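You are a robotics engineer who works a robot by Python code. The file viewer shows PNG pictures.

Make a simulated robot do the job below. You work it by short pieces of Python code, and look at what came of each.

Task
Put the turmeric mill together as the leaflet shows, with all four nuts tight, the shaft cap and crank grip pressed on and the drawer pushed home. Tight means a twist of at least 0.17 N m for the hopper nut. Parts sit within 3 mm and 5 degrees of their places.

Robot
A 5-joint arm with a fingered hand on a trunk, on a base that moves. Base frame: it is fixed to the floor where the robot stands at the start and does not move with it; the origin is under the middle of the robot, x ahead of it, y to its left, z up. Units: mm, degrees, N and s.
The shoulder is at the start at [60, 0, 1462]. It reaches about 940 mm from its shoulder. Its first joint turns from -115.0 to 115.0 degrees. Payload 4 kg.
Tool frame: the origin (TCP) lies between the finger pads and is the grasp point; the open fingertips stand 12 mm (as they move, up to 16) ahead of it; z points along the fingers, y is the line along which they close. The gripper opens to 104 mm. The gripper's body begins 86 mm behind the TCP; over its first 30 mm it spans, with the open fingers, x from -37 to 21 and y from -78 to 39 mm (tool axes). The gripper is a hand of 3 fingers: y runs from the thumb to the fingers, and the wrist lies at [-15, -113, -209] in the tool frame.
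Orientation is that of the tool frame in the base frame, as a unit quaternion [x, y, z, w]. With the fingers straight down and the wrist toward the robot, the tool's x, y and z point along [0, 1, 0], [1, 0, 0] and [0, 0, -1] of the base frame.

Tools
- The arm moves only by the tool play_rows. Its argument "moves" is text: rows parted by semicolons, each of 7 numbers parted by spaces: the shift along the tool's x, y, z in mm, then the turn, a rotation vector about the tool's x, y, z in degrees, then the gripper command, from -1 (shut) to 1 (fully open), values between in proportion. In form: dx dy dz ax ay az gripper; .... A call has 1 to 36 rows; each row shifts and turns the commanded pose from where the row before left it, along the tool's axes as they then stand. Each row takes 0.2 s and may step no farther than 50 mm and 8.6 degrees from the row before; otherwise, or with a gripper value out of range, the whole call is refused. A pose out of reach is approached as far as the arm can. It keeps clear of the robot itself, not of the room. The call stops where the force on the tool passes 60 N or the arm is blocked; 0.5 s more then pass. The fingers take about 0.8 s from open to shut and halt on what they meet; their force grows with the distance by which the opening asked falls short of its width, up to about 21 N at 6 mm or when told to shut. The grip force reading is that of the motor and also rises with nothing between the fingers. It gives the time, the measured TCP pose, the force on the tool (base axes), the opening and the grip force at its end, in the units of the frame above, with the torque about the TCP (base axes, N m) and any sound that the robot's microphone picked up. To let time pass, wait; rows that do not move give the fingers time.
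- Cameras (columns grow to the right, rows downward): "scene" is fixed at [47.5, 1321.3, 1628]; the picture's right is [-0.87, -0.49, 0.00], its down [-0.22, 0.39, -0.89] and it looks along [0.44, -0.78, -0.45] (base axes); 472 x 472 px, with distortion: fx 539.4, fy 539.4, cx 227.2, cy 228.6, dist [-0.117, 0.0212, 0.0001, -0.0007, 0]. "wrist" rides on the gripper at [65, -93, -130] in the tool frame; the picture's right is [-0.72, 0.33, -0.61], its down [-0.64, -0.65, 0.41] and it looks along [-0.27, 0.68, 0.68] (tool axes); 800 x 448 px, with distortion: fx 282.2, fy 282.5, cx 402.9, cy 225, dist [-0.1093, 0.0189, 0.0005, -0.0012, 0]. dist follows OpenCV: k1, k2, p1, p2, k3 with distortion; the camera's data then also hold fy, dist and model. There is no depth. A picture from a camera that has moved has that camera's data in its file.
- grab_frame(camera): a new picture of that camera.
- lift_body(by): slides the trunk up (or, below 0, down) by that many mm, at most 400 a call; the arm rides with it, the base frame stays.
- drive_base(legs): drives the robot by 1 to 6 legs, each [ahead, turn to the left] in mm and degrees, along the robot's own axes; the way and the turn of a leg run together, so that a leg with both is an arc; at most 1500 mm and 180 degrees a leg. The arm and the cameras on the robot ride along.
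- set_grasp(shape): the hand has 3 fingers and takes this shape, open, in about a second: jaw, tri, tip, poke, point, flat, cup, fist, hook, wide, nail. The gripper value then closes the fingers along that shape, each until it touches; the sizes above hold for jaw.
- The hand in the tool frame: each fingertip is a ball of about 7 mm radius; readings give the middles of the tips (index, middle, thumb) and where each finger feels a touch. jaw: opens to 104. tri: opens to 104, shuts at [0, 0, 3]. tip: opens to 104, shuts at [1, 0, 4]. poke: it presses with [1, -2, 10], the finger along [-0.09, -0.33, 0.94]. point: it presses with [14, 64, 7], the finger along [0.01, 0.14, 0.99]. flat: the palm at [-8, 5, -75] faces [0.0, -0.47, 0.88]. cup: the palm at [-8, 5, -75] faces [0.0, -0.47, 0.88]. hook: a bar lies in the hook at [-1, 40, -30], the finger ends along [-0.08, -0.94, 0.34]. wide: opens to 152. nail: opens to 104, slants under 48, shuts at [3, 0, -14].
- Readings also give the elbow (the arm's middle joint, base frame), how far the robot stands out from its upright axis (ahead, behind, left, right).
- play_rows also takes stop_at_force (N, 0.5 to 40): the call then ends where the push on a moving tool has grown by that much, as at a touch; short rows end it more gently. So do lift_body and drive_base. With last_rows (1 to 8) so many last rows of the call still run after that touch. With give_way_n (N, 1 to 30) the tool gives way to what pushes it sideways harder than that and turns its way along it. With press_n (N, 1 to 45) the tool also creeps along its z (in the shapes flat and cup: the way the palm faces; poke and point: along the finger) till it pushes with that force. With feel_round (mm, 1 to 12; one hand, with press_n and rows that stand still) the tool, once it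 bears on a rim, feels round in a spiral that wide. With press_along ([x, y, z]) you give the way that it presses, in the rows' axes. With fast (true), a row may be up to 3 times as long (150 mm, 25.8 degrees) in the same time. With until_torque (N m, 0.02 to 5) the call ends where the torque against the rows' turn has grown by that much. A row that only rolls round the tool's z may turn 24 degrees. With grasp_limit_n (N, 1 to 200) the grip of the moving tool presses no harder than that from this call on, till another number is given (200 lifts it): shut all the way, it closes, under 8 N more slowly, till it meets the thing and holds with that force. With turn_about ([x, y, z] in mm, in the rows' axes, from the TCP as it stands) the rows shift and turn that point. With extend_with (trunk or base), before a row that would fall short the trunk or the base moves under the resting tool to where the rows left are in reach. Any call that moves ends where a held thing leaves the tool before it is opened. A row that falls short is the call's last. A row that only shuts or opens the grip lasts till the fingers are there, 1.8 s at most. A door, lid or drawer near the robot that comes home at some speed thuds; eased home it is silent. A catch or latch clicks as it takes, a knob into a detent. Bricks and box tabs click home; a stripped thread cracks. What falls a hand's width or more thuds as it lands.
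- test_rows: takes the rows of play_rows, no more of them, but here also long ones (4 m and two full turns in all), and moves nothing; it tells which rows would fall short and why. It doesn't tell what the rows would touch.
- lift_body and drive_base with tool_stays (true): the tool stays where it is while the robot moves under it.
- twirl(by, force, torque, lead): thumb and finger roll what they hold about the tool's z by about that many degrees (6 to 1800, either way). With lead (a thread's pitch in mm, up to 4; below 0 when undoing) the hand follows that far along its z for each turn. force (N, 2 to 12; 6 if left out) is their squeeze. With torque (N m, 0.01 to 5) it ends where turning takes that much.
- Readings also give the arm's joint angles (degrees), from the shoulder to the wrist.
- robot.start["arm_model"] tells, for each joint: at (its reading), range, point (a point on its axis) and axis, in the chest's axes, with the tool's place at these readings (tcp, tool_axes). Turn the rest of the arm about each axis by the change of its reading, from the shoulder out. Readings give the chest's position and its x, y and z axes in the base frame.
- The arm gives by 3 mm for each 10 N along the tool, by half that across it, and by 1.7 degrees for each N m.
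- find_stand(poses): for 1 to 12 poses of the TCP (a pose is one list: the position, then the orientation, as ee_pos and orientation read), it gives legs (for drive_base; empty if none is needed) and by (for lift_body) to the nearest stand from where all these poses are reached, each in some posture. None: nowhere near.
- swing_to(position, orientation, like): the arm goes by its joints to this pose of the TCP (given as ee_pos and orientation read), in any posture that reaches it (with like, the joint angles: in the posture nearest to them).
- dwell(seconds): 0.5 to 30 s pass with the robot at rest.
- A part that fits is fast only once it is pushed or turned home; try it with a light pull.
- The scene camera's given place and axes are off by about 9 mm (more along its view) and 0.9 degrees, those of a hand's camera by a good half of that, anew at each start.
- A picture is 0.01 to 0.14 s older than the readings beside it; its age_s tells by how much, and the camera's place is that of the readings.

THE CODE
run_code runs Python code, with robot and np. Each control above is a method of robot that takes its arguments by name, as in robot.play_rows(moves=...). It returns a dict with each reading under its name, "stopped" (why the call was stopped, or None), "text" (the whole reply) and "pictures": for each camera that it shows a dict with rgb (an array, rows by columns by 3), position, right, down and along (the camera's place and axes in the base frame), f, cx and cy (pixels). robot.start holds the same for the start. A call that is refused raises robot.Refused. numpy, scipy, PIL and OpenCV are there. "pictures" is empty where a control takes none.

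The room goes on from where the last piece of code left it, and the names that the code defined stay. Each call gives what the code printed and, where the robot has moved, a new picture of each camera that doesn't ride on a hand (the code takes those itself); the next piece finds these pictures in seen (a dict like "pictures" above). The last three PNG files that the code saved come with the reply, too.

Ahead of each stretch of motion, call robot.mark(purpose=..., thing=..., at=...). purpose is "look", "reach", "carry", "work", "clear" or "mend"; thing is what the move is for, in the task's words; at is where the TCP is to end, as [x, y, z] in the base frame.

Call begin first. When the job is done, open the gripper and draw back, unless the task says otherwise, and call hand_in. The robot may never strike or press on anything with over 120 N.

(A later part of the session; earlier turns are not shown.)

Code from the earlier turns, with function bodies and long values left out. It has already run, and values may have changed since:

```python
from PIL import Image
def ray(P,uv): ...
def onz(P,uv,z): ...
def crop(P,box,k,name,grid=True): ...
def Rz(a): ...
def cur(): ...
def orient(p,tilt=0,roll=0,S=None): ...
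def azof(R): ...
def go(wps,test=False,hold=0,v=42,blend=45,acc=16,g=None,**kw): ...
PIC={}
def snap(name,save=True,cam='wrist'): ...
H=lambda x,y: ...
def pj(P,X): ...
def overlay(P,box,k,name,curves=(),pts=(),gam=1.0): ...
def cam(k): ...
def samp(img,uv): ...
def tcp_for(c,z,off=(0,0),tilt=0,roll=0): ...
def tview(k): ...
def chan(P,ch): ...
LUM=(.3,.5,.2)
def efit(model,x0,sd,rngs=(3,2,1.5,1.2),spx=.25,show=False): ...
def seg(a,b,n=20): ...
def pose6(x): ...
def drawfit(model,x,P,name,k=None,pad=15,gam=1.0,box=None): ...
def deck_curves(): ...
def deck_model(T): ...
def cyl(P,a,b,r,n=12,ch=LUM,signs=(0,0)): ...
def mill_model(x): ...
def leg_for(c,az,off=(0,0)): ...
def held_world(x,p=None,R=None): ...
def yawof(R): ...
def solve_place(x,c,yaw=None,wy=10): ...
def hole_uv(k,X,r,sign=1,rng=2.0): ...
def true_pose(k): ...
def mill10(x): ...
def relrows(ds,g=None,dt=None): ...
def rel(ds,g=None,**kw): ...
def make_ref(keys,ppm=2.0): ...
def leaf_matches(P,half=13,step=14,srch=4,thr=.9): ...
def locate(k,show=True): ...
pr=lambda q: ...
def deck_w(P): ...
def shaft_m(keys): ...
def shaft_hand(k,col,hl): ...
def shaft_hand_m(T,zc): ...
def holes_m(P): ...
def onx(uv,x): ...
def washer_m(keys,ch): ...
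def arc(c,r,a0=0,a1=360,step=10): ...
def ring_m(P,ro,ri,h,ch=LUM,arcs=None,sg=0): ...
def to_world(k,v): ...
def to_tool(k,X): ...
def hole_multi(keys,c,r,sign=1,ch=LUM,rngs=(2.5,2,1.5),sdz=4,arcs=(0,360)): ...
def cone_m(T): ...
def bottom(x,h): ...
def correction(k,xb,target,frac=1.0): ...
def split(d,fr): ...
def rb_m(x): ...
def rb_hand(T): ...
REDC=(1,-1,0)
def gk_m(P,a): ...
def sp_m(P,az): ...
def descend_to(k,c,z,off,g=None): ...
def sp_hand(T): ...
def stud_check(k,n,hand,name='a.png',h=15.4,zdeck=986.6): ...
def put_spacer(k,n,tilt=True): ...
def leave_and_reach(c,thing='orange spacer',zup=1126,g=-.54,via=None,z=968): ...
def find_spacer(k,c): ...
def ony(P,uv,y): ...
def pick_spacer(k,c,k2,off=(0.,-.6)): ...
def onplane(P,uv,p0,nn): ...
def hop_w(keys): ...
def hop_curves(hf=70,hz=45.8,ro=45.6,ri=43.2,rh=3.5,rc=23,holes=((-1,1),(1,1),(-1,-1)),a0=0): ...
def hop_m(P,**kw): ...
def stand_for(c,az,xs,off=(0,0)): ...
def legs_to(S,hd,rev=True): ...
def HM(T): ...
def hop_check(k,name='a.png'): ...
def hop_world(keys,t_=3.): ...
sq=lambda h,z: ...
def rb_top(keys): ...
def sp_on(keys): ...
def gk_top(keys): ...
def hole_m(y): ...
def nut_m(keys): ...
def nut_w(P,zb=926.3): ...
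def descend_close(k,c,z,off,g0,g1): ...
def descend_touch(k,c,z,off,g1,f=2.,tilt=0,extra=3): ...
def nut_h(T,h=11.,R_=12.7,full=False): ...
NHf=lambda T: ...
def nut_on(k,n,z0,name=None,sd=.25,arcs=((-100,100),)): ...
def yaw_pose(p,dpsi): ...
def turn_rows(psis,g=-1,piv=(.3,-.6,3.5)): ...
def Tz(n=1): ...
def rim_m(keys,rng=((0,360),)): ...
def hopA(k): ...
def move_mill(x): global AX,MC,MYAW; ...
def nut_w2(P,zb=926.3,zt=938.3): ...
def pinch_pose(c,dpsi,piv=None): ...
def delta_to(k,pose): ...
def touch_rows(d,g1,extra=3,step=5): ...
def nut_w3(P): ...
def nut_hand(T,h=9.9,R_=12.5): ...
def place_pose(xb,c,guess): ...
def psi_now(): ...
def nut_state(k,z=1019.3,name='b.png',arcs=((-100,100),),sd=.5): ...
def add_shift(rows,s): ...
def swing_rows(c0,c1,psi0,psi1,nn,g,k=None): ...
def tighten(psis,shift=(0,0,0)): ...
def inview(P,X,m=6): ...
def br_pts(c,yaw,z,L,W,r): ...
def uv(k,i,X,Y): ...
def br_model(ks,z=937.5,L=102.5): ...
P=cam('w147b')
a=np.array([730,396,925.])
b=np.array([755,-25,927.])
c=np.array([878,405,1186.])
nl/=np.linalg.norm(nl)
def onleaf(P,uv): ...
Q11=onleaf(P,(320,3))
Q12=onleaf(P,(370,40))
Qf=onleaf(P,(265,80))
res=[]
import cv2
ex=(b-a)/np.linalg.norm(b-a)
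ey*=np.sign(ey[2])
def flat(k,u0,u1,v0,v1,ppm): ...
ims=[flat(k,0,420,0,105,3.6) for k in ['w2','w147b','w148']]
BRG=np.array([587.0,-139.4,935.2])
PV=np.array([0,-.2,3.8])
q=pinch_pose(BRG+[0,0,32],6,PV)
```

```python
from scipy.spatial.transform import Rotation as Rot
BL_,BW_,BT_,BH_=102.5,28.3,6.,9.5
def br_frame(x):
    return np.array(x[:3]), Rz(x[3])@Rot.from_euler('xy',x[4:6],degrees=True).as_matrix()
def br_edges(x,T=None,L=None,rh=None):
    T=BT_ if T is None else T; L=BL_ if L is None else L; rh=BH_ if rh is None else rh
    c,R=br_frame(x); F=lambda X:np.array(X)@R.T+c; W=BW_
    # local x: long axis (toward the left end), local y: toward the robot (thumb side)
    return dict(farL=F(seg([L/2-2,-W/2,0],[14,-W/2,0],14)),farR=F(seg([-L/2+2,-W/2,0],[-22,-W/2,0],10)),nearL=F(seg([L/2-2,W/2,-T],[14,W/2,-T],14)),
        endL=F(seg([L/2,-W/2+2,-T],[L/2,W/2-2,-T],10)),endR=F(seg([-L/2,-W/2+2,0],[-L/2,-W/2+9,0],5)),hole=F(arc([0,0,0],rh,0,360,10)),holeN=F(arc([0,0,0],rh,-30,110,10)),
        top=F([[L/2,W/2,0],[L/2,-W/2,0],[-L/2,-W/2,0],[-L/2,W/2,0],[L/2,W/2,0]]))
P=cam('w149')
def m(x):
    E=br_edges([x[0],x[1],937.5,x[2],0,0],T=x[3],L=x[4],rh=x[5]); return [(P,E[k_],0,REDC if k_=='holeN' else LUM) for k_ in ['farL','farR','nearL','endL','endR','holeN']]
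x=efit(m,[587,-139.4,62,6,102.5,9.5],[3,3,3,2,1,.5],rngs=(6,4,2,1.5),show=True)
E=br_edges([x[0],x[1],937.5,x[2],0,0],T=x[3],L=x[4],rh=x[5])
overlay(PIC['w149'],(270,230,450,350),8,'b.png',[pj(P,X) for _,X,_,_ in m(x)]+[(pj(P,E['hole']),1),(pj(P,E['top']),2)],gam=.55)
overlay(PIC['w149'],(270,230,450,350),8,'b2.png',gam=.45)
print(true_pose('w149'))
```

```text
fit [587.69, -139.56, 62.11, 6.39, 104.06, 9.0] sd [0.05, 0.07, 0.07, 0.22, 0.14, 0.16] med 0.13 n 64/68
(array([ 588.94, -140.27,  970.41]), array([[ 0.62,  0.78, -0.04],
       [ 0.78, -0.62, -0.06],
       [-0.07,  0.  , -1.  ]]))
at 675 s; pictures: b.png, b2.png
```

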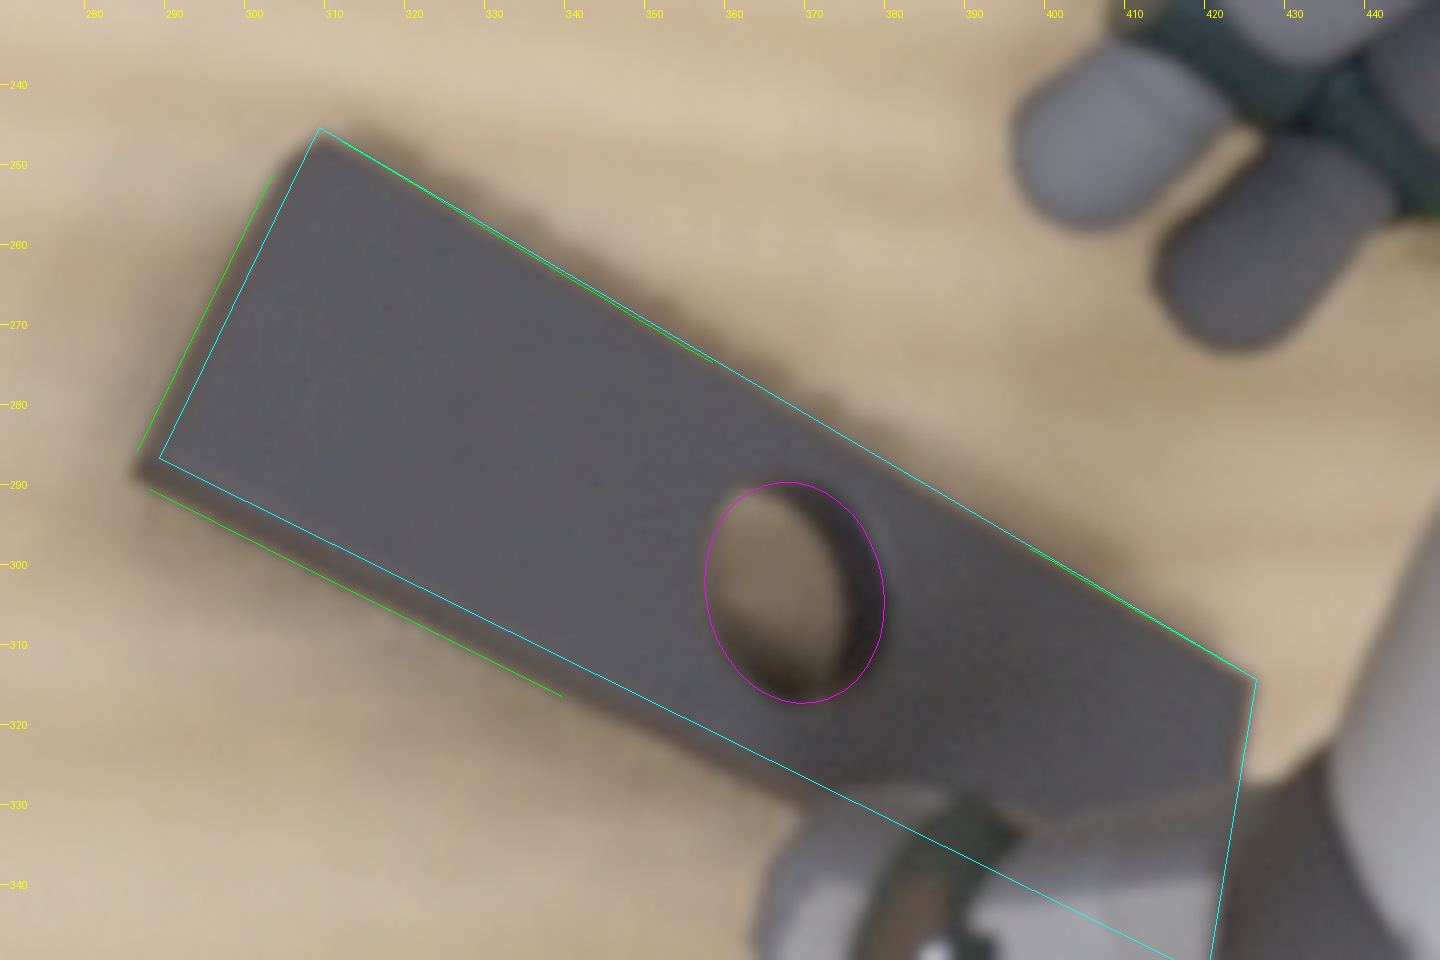

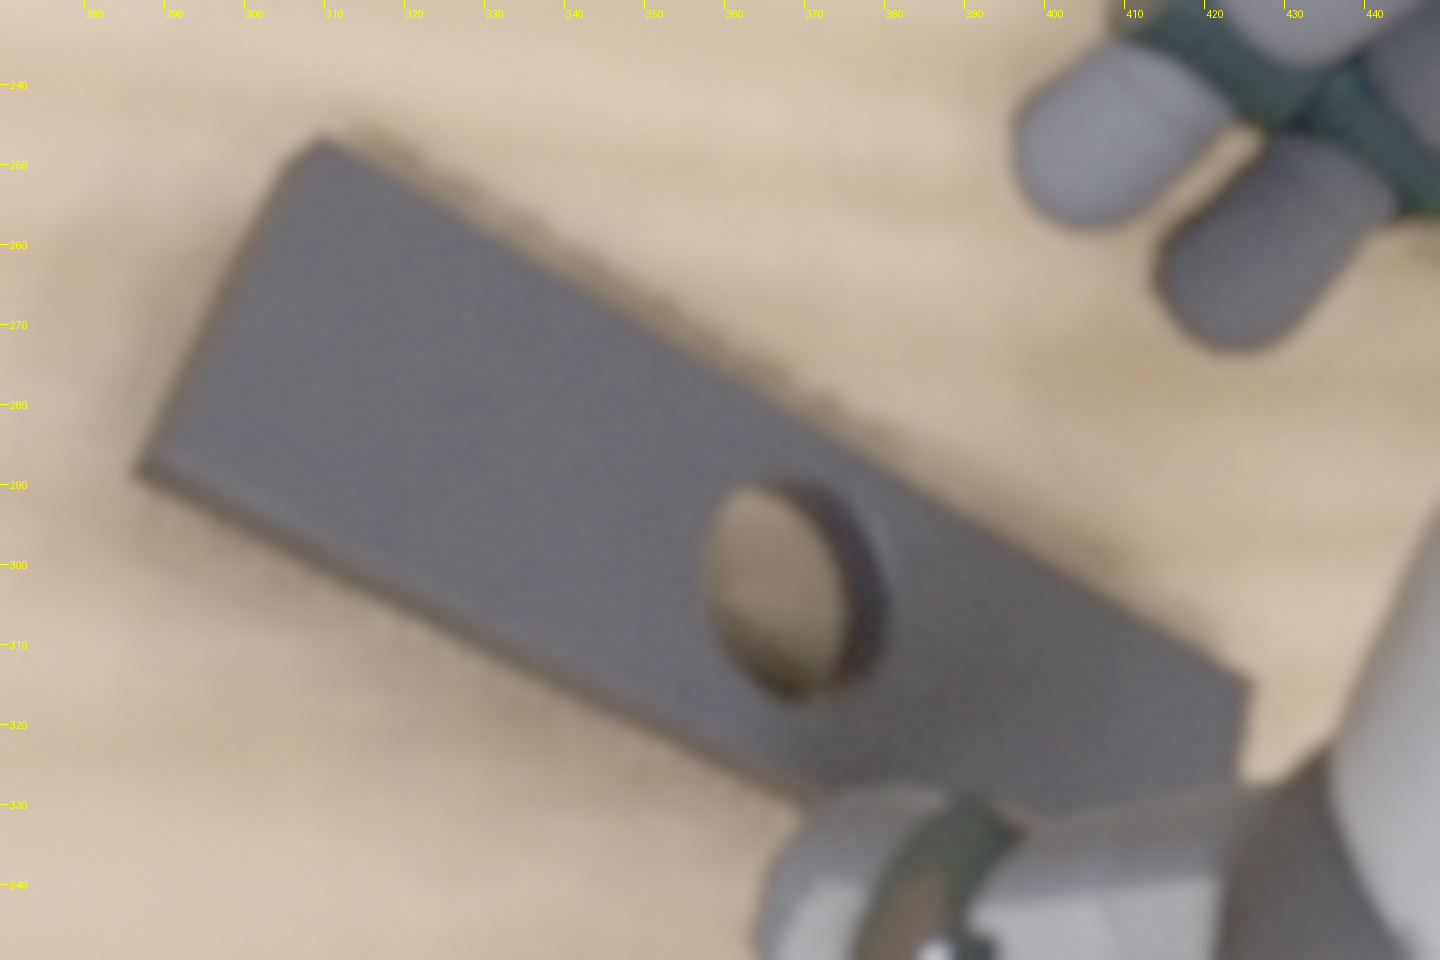

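```python
BL_,BH_=103.3,9.1
tp=pinch_pose([587.7,-139.6,935.3],6,PV); d=delta_to('w149',tp); print(d)
rows=[(d[0]*.5,d[1]*.5,d[2]*.3,d[3],d[4],-.12),(d[0]*.5,d[1]*.5,d[2]*.35,0,0,-.16),(0,0,d[2]*.22,0,0,-.18),(0,0,d[2]*.13,0,0,-.18)]
r=rel(rows,stop_at_force=4)
snap('w150',save=False); print(true_pose('w150')[0], tp)
if not r['stopped']:
    r=rel([(0,0,0,0,0,-1)]*3,grasp_limit_n=7); print(r['fingertips'])
    snap('w151')
```

```text
[ -0.91   0.76 -31.32  -0.08  -0.12]
t 676.2 p [ 587.6 -139.2  939.2] az/tilt/roll -44.1 0.2 -7.0 F [-0.3, 0.0, -0.5] T [0.01, 0.0, 0.02] w 43.2 gf 0.0 | stopped: None
    joints allow a turn about the tool's z of: [0.0, 0.0]
[ 587.41 -139.65  938.38] [ 588.03 -139.5   939.09    0.21   -7.03]
t 677.9 p [ 587.6 -139.1  939.1] az/tilt/roll -44.1 0.2 -7.0 F [0.9, -0.2, -0.4] T [0.0, 0.02, -0.05] w 27.2 gf 7.2 | stopped: None
    mean force: [-0.12, -0.01, 0.13]
    touch: [[8.1, 11.1, 2.9], [-9.8, 12.6, 3.0], [1.3, -16.4, 1.6]]
    joints allow a turn about the tool's z of: [0.0, 0.0]
[[8.3, 16.3, 3.4], [-9.3, 17.6, 3.7], [-0.8, -22.4, 3.4]]
at 678 s; pictures: scene, w151.png
```

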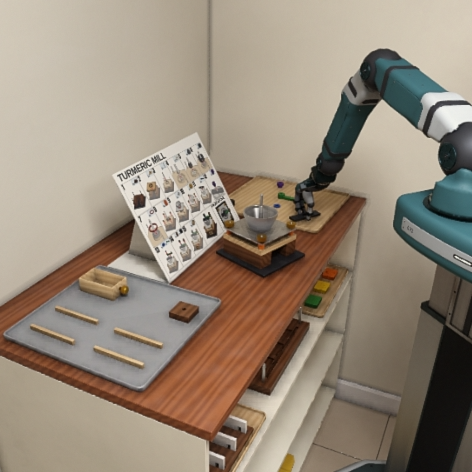

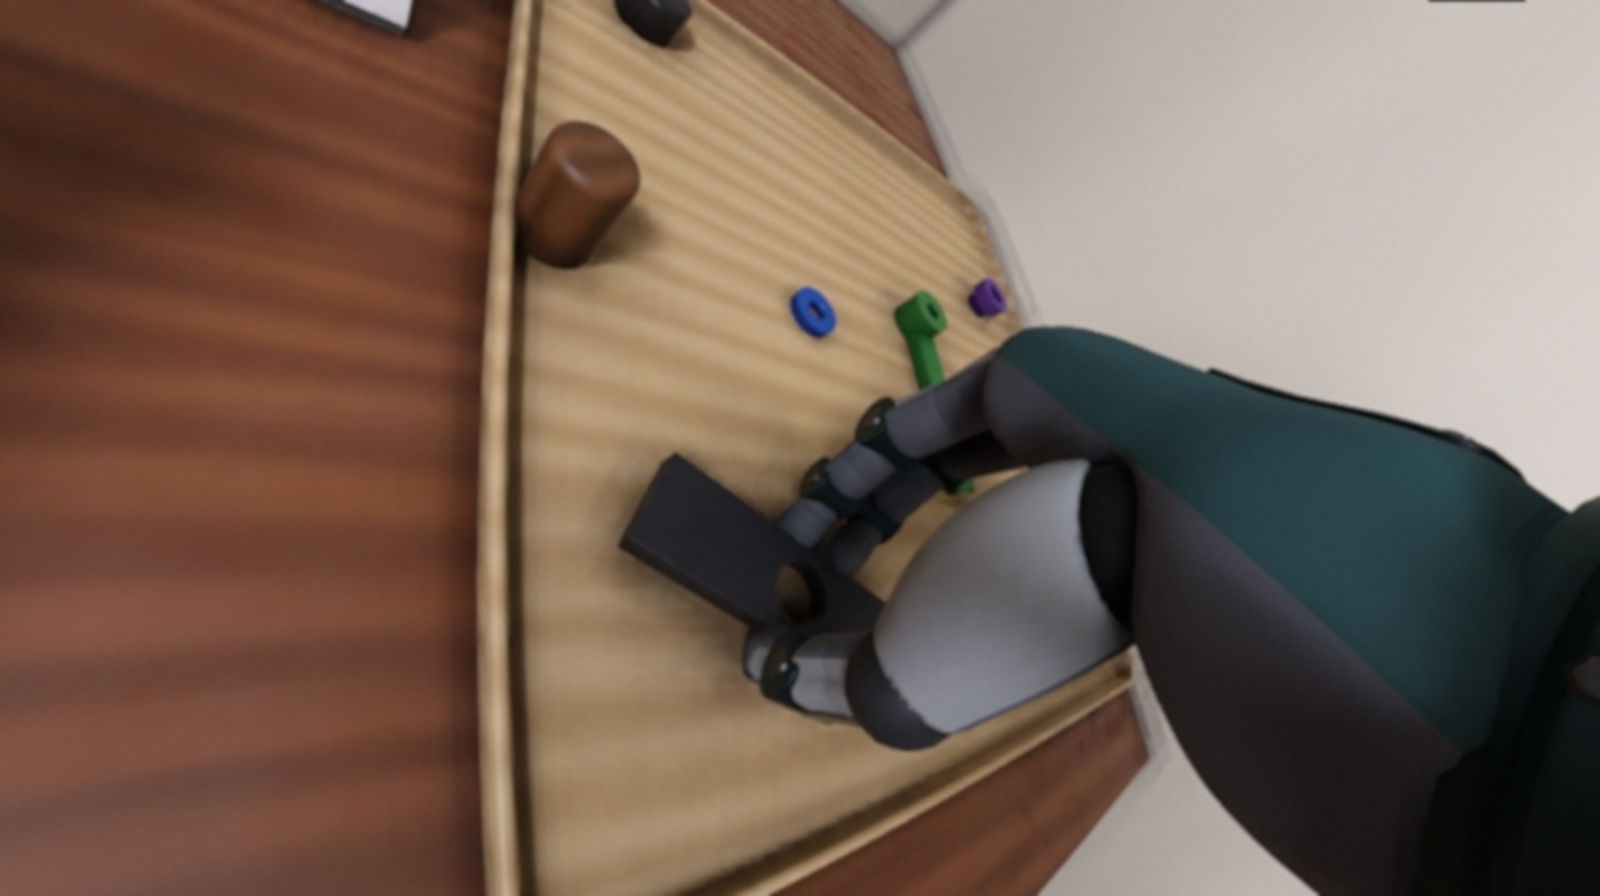

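```python
AXs=np.array([607.2,143.5])
q=pinch_pose([AXs[0]+1.5,AXs[1],1117],5,PV); print(q)
robot.mark(purpose='carry',thing='bridge',at=[607,143,1061])
r=go([(587.6,-139,975,.2,-7,-1),(592,-90,1075,.2,-6.5,-1),(602,40,1128,.2,-6,-1),(*q,-1)],v=40,acc=12)
print(r['fingertips'])
snap('w152'); locate('w152')
```

```text
[ 608.95  143.67 1120.79    0.14   -5.77]
t 681.2 p [ 609.2  143.1 1121. ] az/tilt/roll -19.5 0.4 -5.8 F [-0.5, -0.7, -0.1] T [0.0, -0.01, 0.01] w 25.4 gf 6.9 | stopped: None
    touch: [[8.1, 10.3, 3.6], [-9.6, 13.7, 3.3], [-0.5, -16.8, 2.1]]
    joints allow a turn about the tool's z of: [0.0, 0.0]
[[7.6, 14.5, 4.1], [-9.3, 17.6, 3.7], [-1.4, -21.1, 1.8]]
leaflet 361 med 0.04 d [-0.09, -0.63, 0.68, 0.03, 0.05, 0.07] TCP [ 609.04  142.85 1121.29]
at 681 s; pictures: scene, w152.png
```

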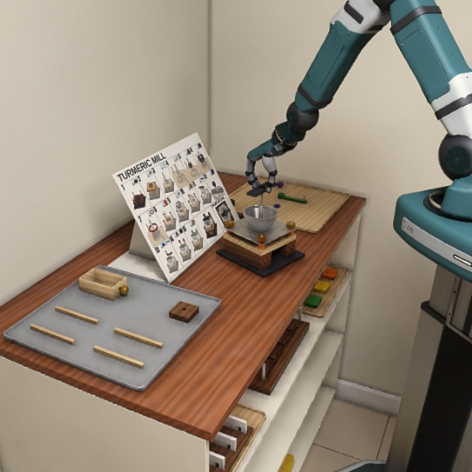

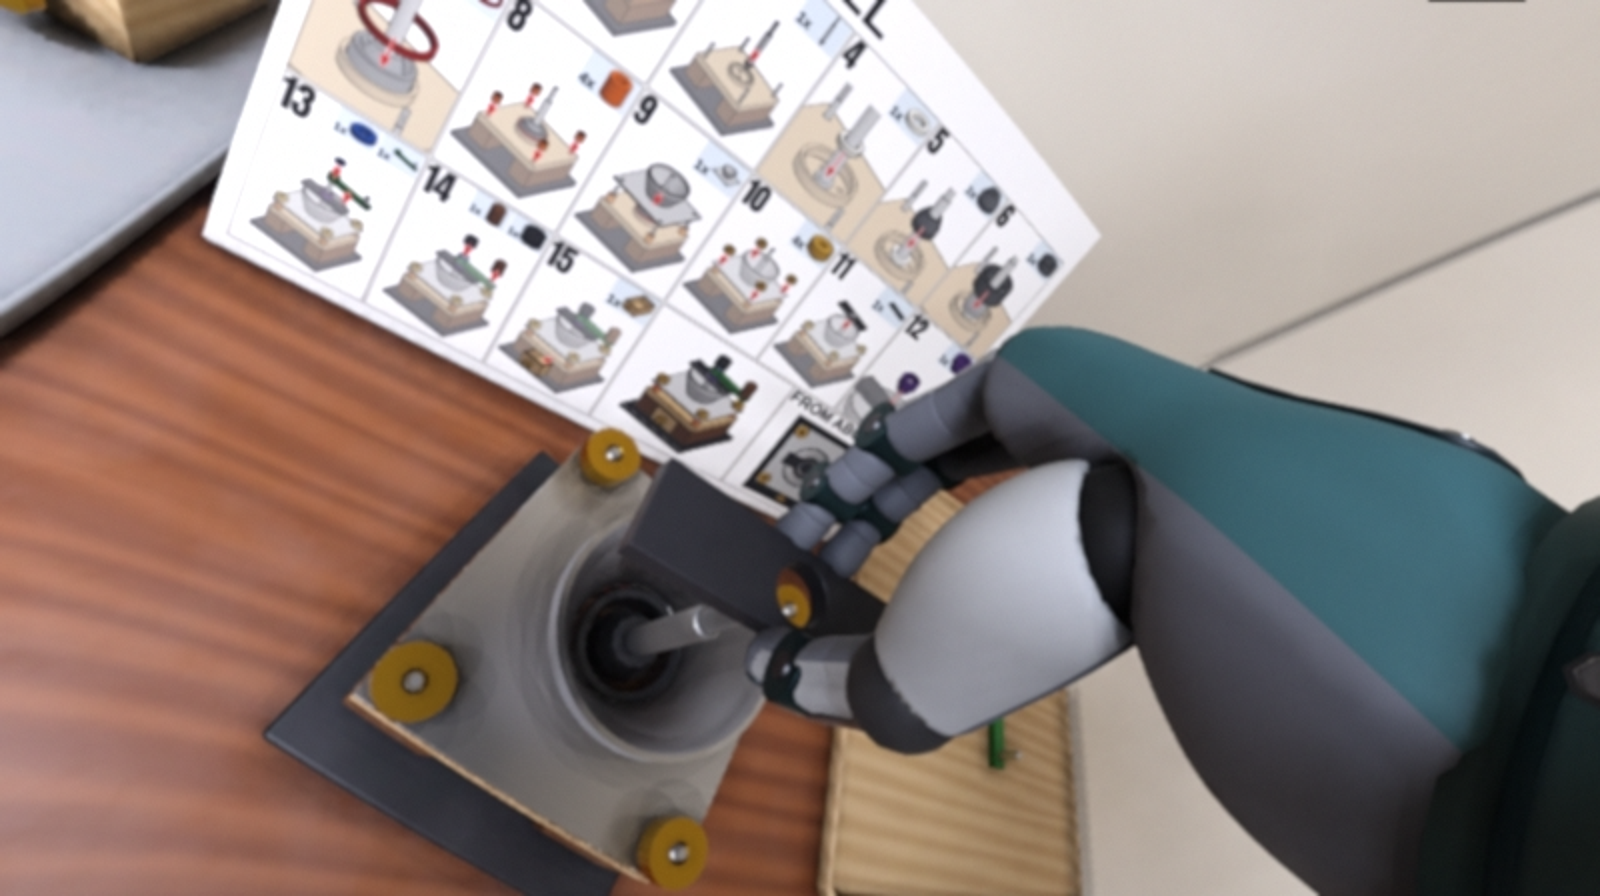

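```python
def br_fit(k,x0,names=('farL','nearL','endL','holeN'),sd=(2,2,.5,4,1,2),ch=None,name='b.png',extra=None):
    P=cam(k)
    def m(x):
        E=br_edges(x); E0=E
        return [(P,E[k_],0,(ch or {}).get(k_,LUM)) for k_ in names]
    x=efit(m,x0,list(sd),rngs=(4,3,2,1.5),show=True); E=br_edges(x)
    u=pj(P,E['top']); 
    overlay(PIC[k],(295,215,455,335),9,name,[pj(P,X) for _,X,_,_ in m(x)]+[(pj(P,E['hole']),1),(pj(P,E['top']),2)],gam=.55)
    return x
p,R=true_pose('w151'); xa=br_fit('w151',[*(p+R@[0,-2.5,0])[:2],937.7,58,0,0],sd=(2,2,.2,4,.2,.2),ch={'holeN':REDC},name='b1.png')
ca,Ra=br_frame(xa); ct=R.T@(ca-p); Rt=R.T@Ra; print('in hand',ct)
p,R=true_pose('w152'); c=p+R@ct; Rw=R@Rt
def br_x(c,Rw):
    e=Rot.from_matrix(Rw).as_euler('xyz',degrees=True); return np.array([*c,e[2],e[0],e[1]])
x0=br_x(c,Rw); print(x0)
xb=br_fit('w152',x0,sd=(1.5,1.5,.7,4,1.5,2),ch={'holeN':REDC,'nearL':LUM})
crop(seen['scene'],(235,160,295,220),12,'s.png')
```

```text
fit [585.19, -136.88, 937.89, 59.18, -0.14, -0.02] sd [0.09, 0.1, 0.16, 0.16, 0.18, 0.18] med 0.12 n 49/53
in hand [ 0.73 -3.4   0.32]
[ 605.94  144.41 1120.92   82.84   -0.25   -0.77]
fit [605.43, 144.01, 1121.03, 83.61, 0.03, 0.61] sd [0.15, 0.13, 0.22, 0.34, 0.72, 0.56] med 0.15 n 48/53
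at 681 s; pictures: b1.png, b.png, s.png
```

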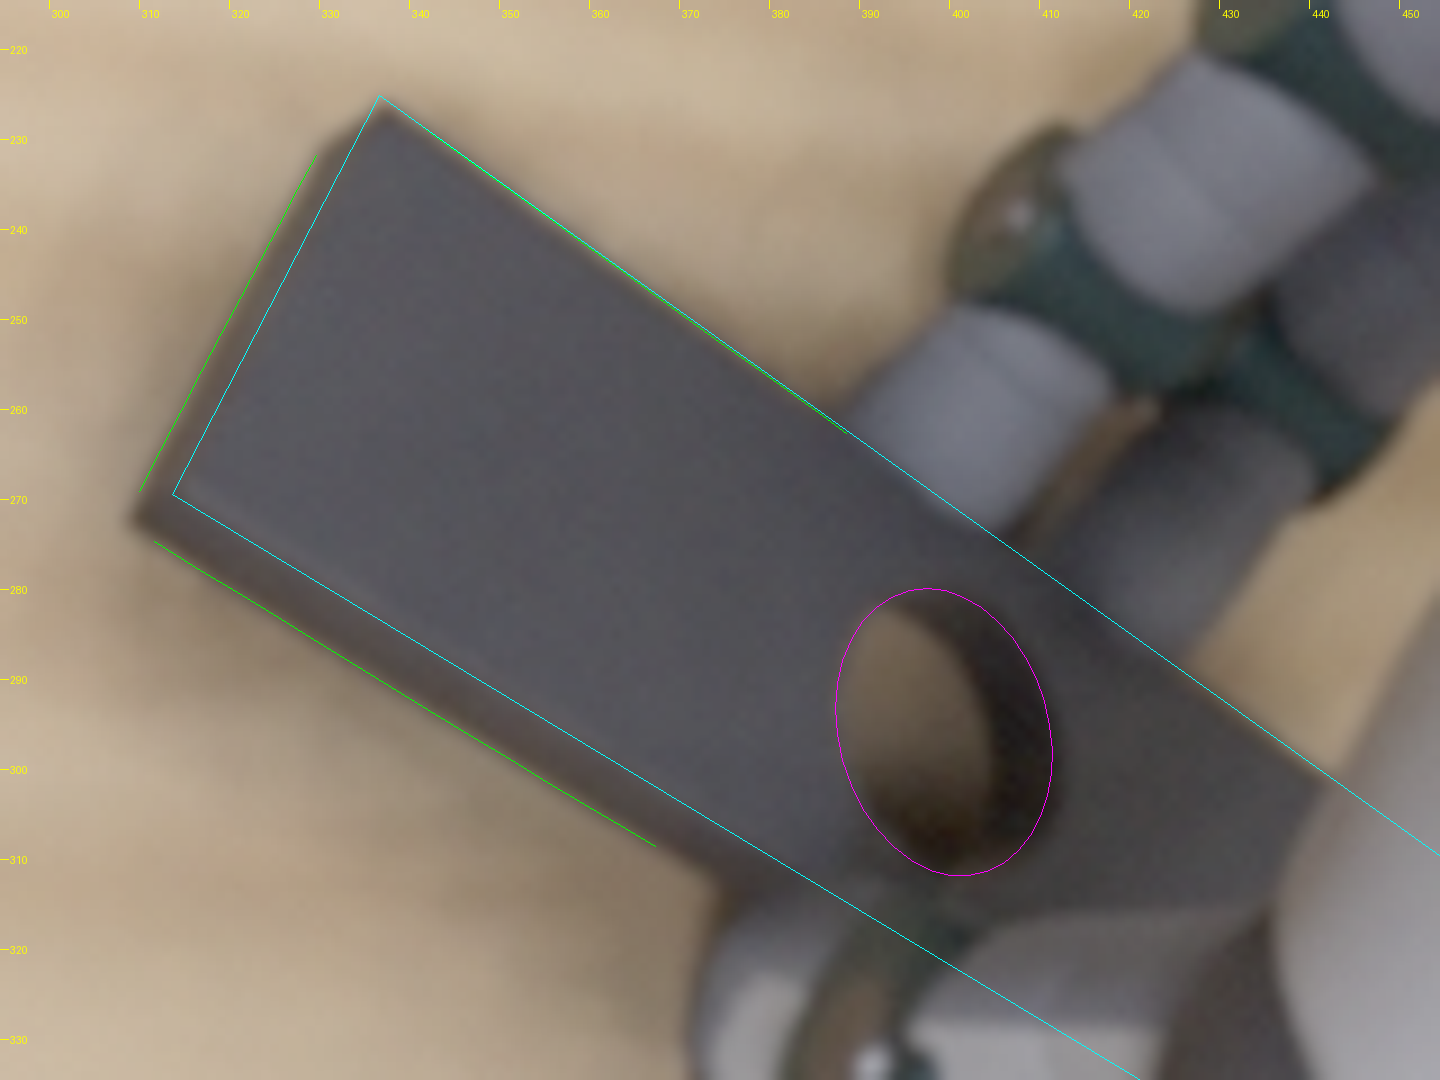

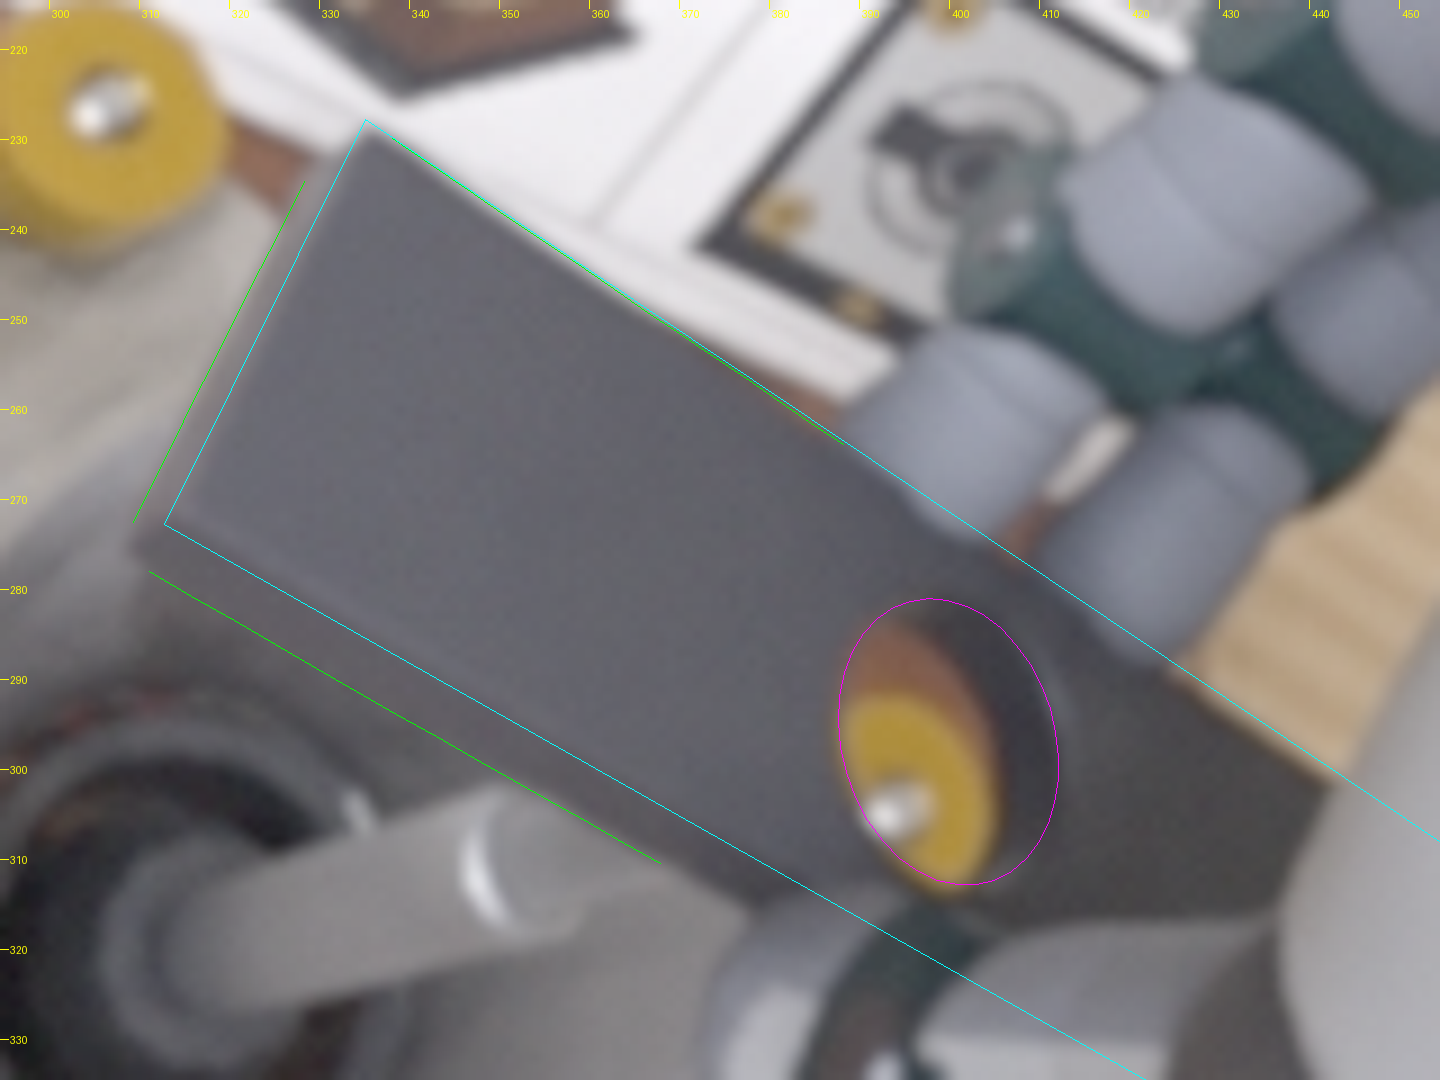

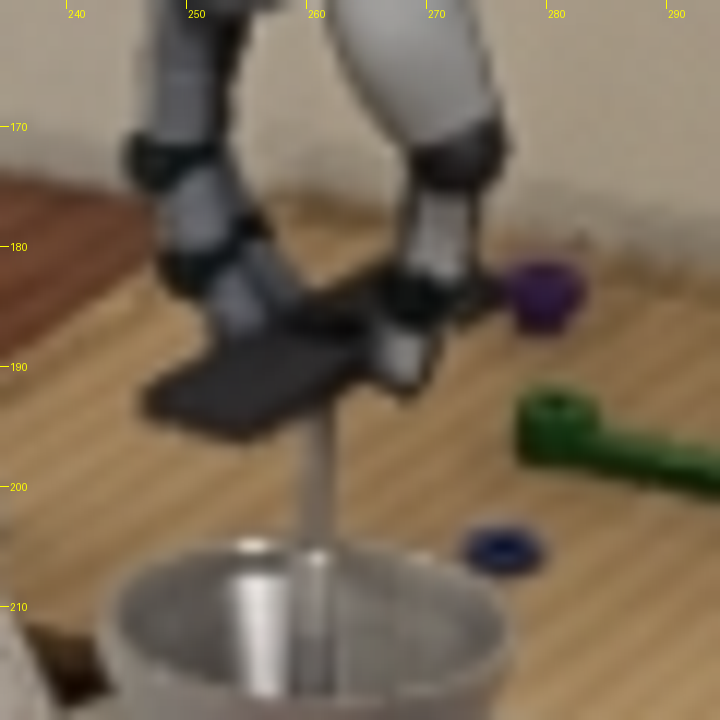

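```python
def rim_fit(k,a0,a1,name='b.png',x0=(606.8,143.8),box=(260,250,400,400),ai=None):
    P=cam(k)
    def m(x):
        o=[(P,arc([x[0],x[1],x[2]],x[3],a0,a1,5),0,LUM)]
        if ai: o.append((P,arc([x[0],x[1],x[2]],x[4],ai[0],ai[1],5),0,LUM))
        return o
    x=efit(m,[*x0,1053.7,45.9,43.1],[2,2,.2,.15,.15],rngs=(2,1.5,1.2),show=True)
    overlay(PIC[k],box,8,name,[pj(P,X) for _,X,_,_ in m(x)],gam=.8); return x
x=rim_fit('w152',60,215,ai=(60,215))
P=cam('w152')
def ms(x): return cyl(P,[x[0],x[1],1045],[x[0],x[1],1066],6)
print([onz(P,u,z).round(1) for u,z in [((352.5,309.5),1070)]])
for k in ['w145','w147b','w148']:
    P=cam(k)
    if k!='w148': locate(k)
obs=[('w145',H(888,138)),('w147b',H(676,145)),('w148',H(655,194))]
print([onz(cam(k),u,1101).round(1) for k,u in obs])
```

```text
fit [606.2, 144.63, 1053.65, 45.73, 43.17] sd [0.09, 0.1, 0.19, 0.08, 0.08] med 0.16 n 59/64
[array([ 606.3,  144.4, 1070. ])]
leaflet 68 med 0.04 d [-0.69, -0.2, -0.21, 0.03, 0.03, -0.02] TCP [ 534.3   102.3  1019.76]
leaflet 105 med 0.03 d [0.15, -0.86, 0.28, -0.06, -0.03, -0.02] TCP [ 534.17  104.01 1019.5 ]
[array([ 608.1,  143.8, 1101. ]), array([ 607.1,  144. , 1101. ]), array([ 606. ,  144.8, 1101. ])]
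at 681 s; pictures: b.png
```

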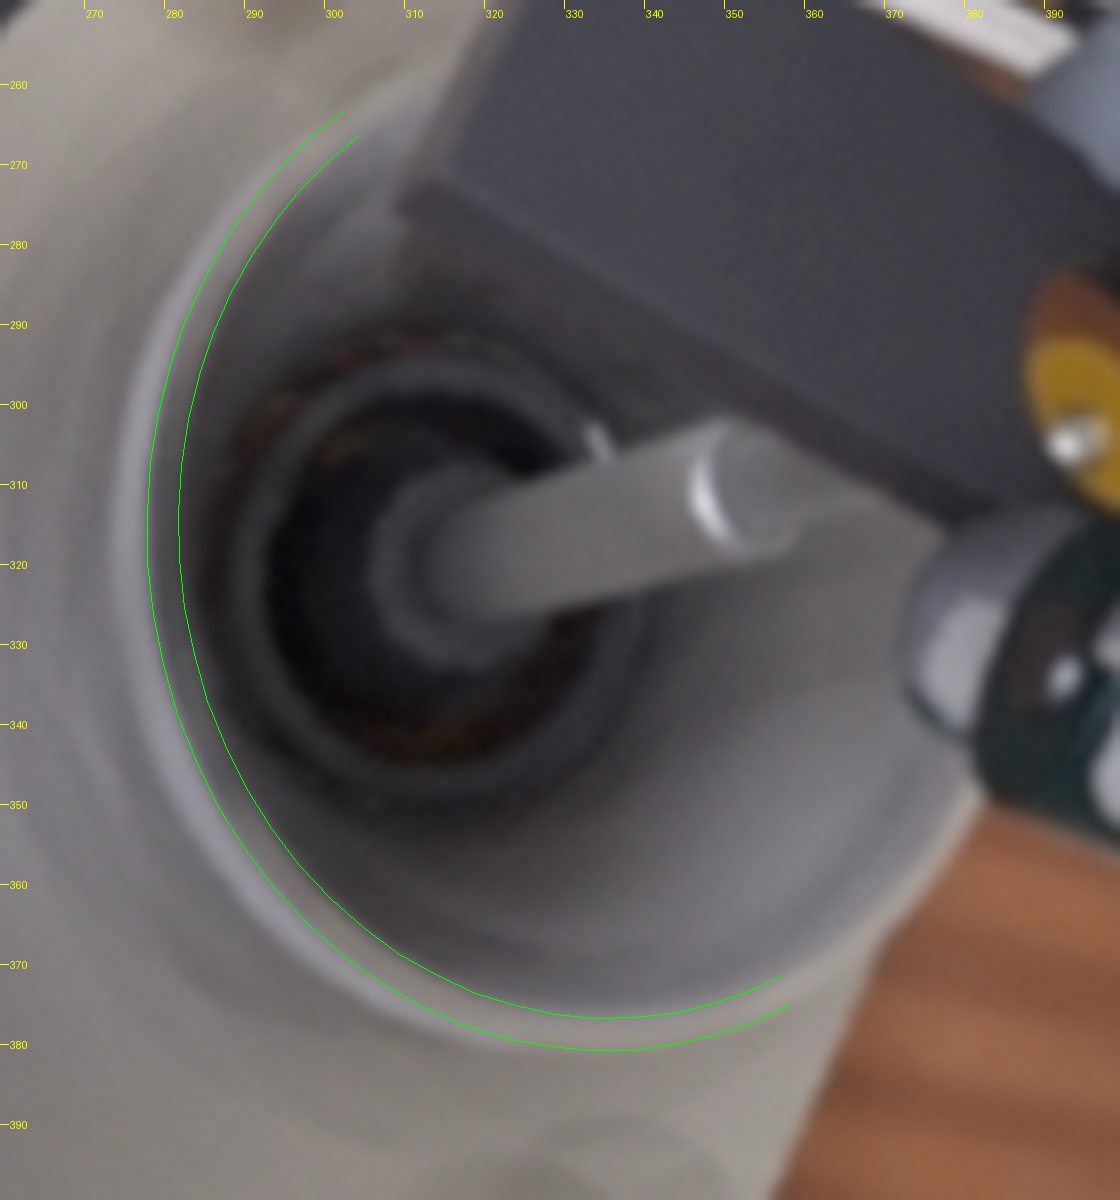

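```python
HC=np.array([606.2,144.6])
p,R=true_pose('w152'); cb,Rb=br_frame(xb); ct=R.T@(cb-p); Rt=R.T@Rb
r=rel([(.5,.4,-4,0,0),(.3,.2,-8,0,0),(0,0,-12,0,0),(0,0,-12,0,0),(0,0,-10,0,0),(0,0,-7,0,0)],stop_at_force=3)
snap('w153'); locate('w153')
p,R=true_pose('w153'); x0=br_x(p+R@ct,R@Rt); print(x0)
xb=br_fit('w153',x0,sd=(.7,.7,.3,2,1,1),ch={'holeN':LUM},names=('farL','nearL','endL'))
```

```text
t 683.8 p [ 610.6  144.6 1067.5] az/tilt/roll -19.3 0.1 -5.7 F [-0.3, 0.1, -0.6] T [0.02, -0.01, 0.01] w 23.0 gf 7.4 | stopped: None
    touch: [[7.8, 11.3, 3.8], [-9.0, 12.7, 3.9], [1.1, -16.9, 2.9]]
    joints allow a turn about the tool's z of: [0.0, 0.0]
leaflet 289 med 0.04 d [-1.03, -0.94, 0.4, 0.0, 0.05, -0.08] TCP [ 609.65  143.7  1067.34]
[ 606.03  144.87 1067.09   83.65    0.2     0.53]
fit [605.7, 145.08, 1067.26, 82.16, -0.9, -2.03] sd [0.16, 0.11, 0.28, 0.26, 0.5, 0.45] med 0.11 n 37/38
at 684 s; pictures: scene, w153.png, b.png
```

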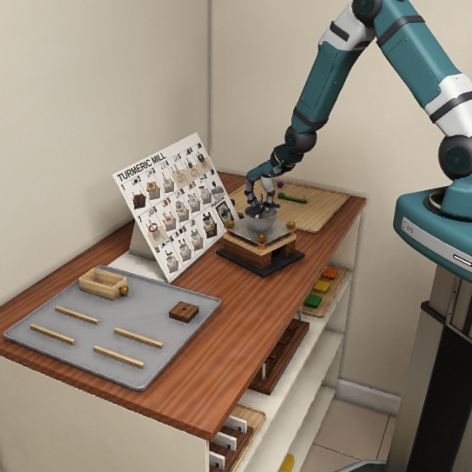

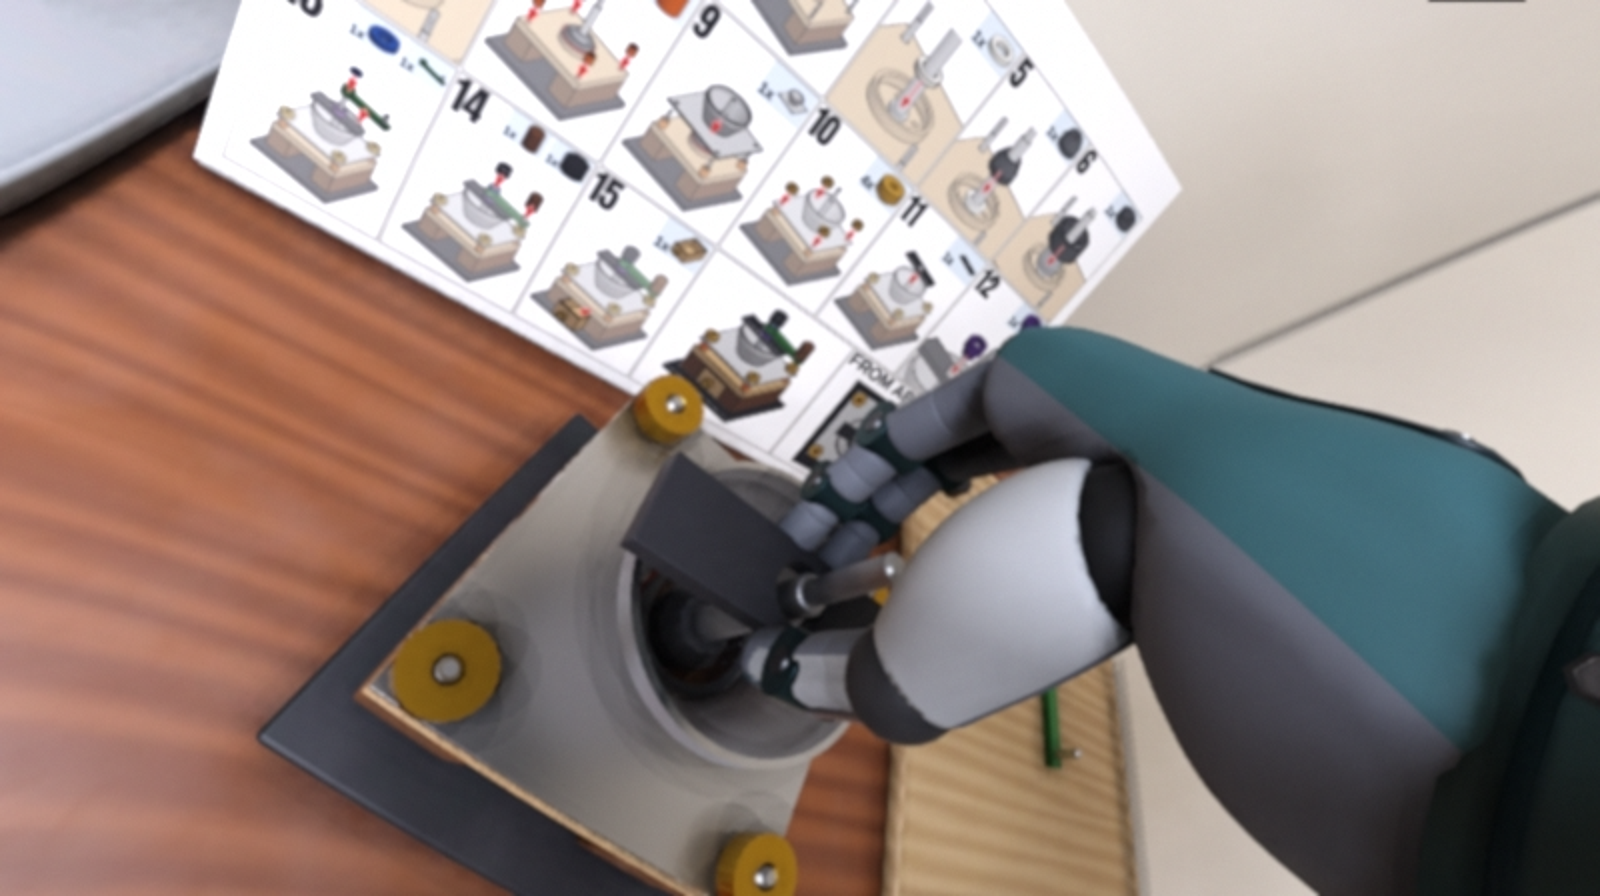

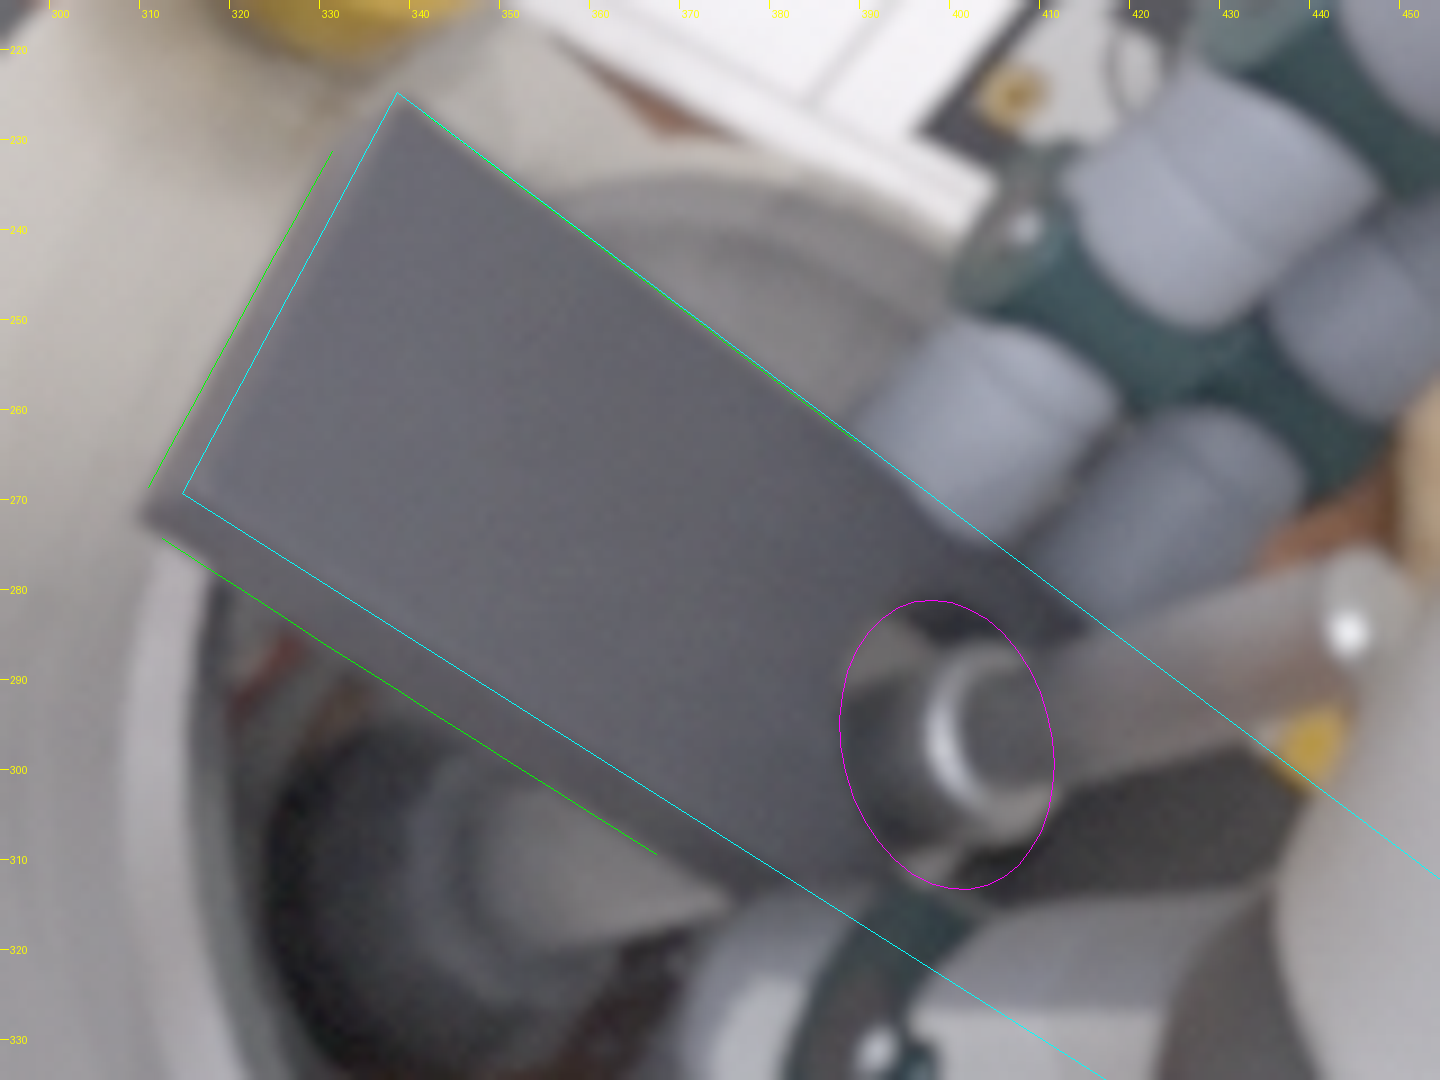

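```python
r=rel([(.4,-.5,-1,0,0)]+[(0,0,-1.2,0,0)]*8,stop_at_force=2.5)
snap('w154',save=False); locate('w154')
p,R=true_pose('w154'); x0=br_x(p+R@ct,R@Rt); print(x0)
xb=br_fit('w154',x0,sd=(.7,.7,.5,2,1,2),ch={'holeN':LUM},names=('farL','nearL','endL'))
```

```text
t 686.1 p [ 611.1  142.8 1060.9] az/tilt/roll -19.6 0.2 -5.8 F [0.0, 0.6, 0.3] T [0.01, 0.03, 0.03] w 22.9 gf 6.9 | stopped: stopped in row 9: the force on the tool changed by as much as was asked; the commanded pose now lies on the row's line, as far along as the tool got
    touch: [[8.5, 10.0, 3.8], [-8.9, 13.3, 4.2], [-0.4, -17.6, 3.9]]
    joints allow a turn about the tool's z of: [0.0, 0.0]
    stopped in row 9: the force on the tool changed by as much as was asked; the commanded pose now lies on the row's line, as far along as the tool got
leaflet 280 med 0.03 d [-0.21, -0.07, 0.45, 0.07, 0.05, 0.06] TCP [ 610.31  142.86 1061.06]
[ 606.69  144.03 1060.81   83.63    0.18    0.57]
fit [606.69, 144.43, 1060.97, 82.7, -0.31, -0.1] sd [0.21, 0.13, 0.42, 0.27, 0.58, 0.5] med 0.11 n 35/38
at 686 s; pictures: scene, b.png
```

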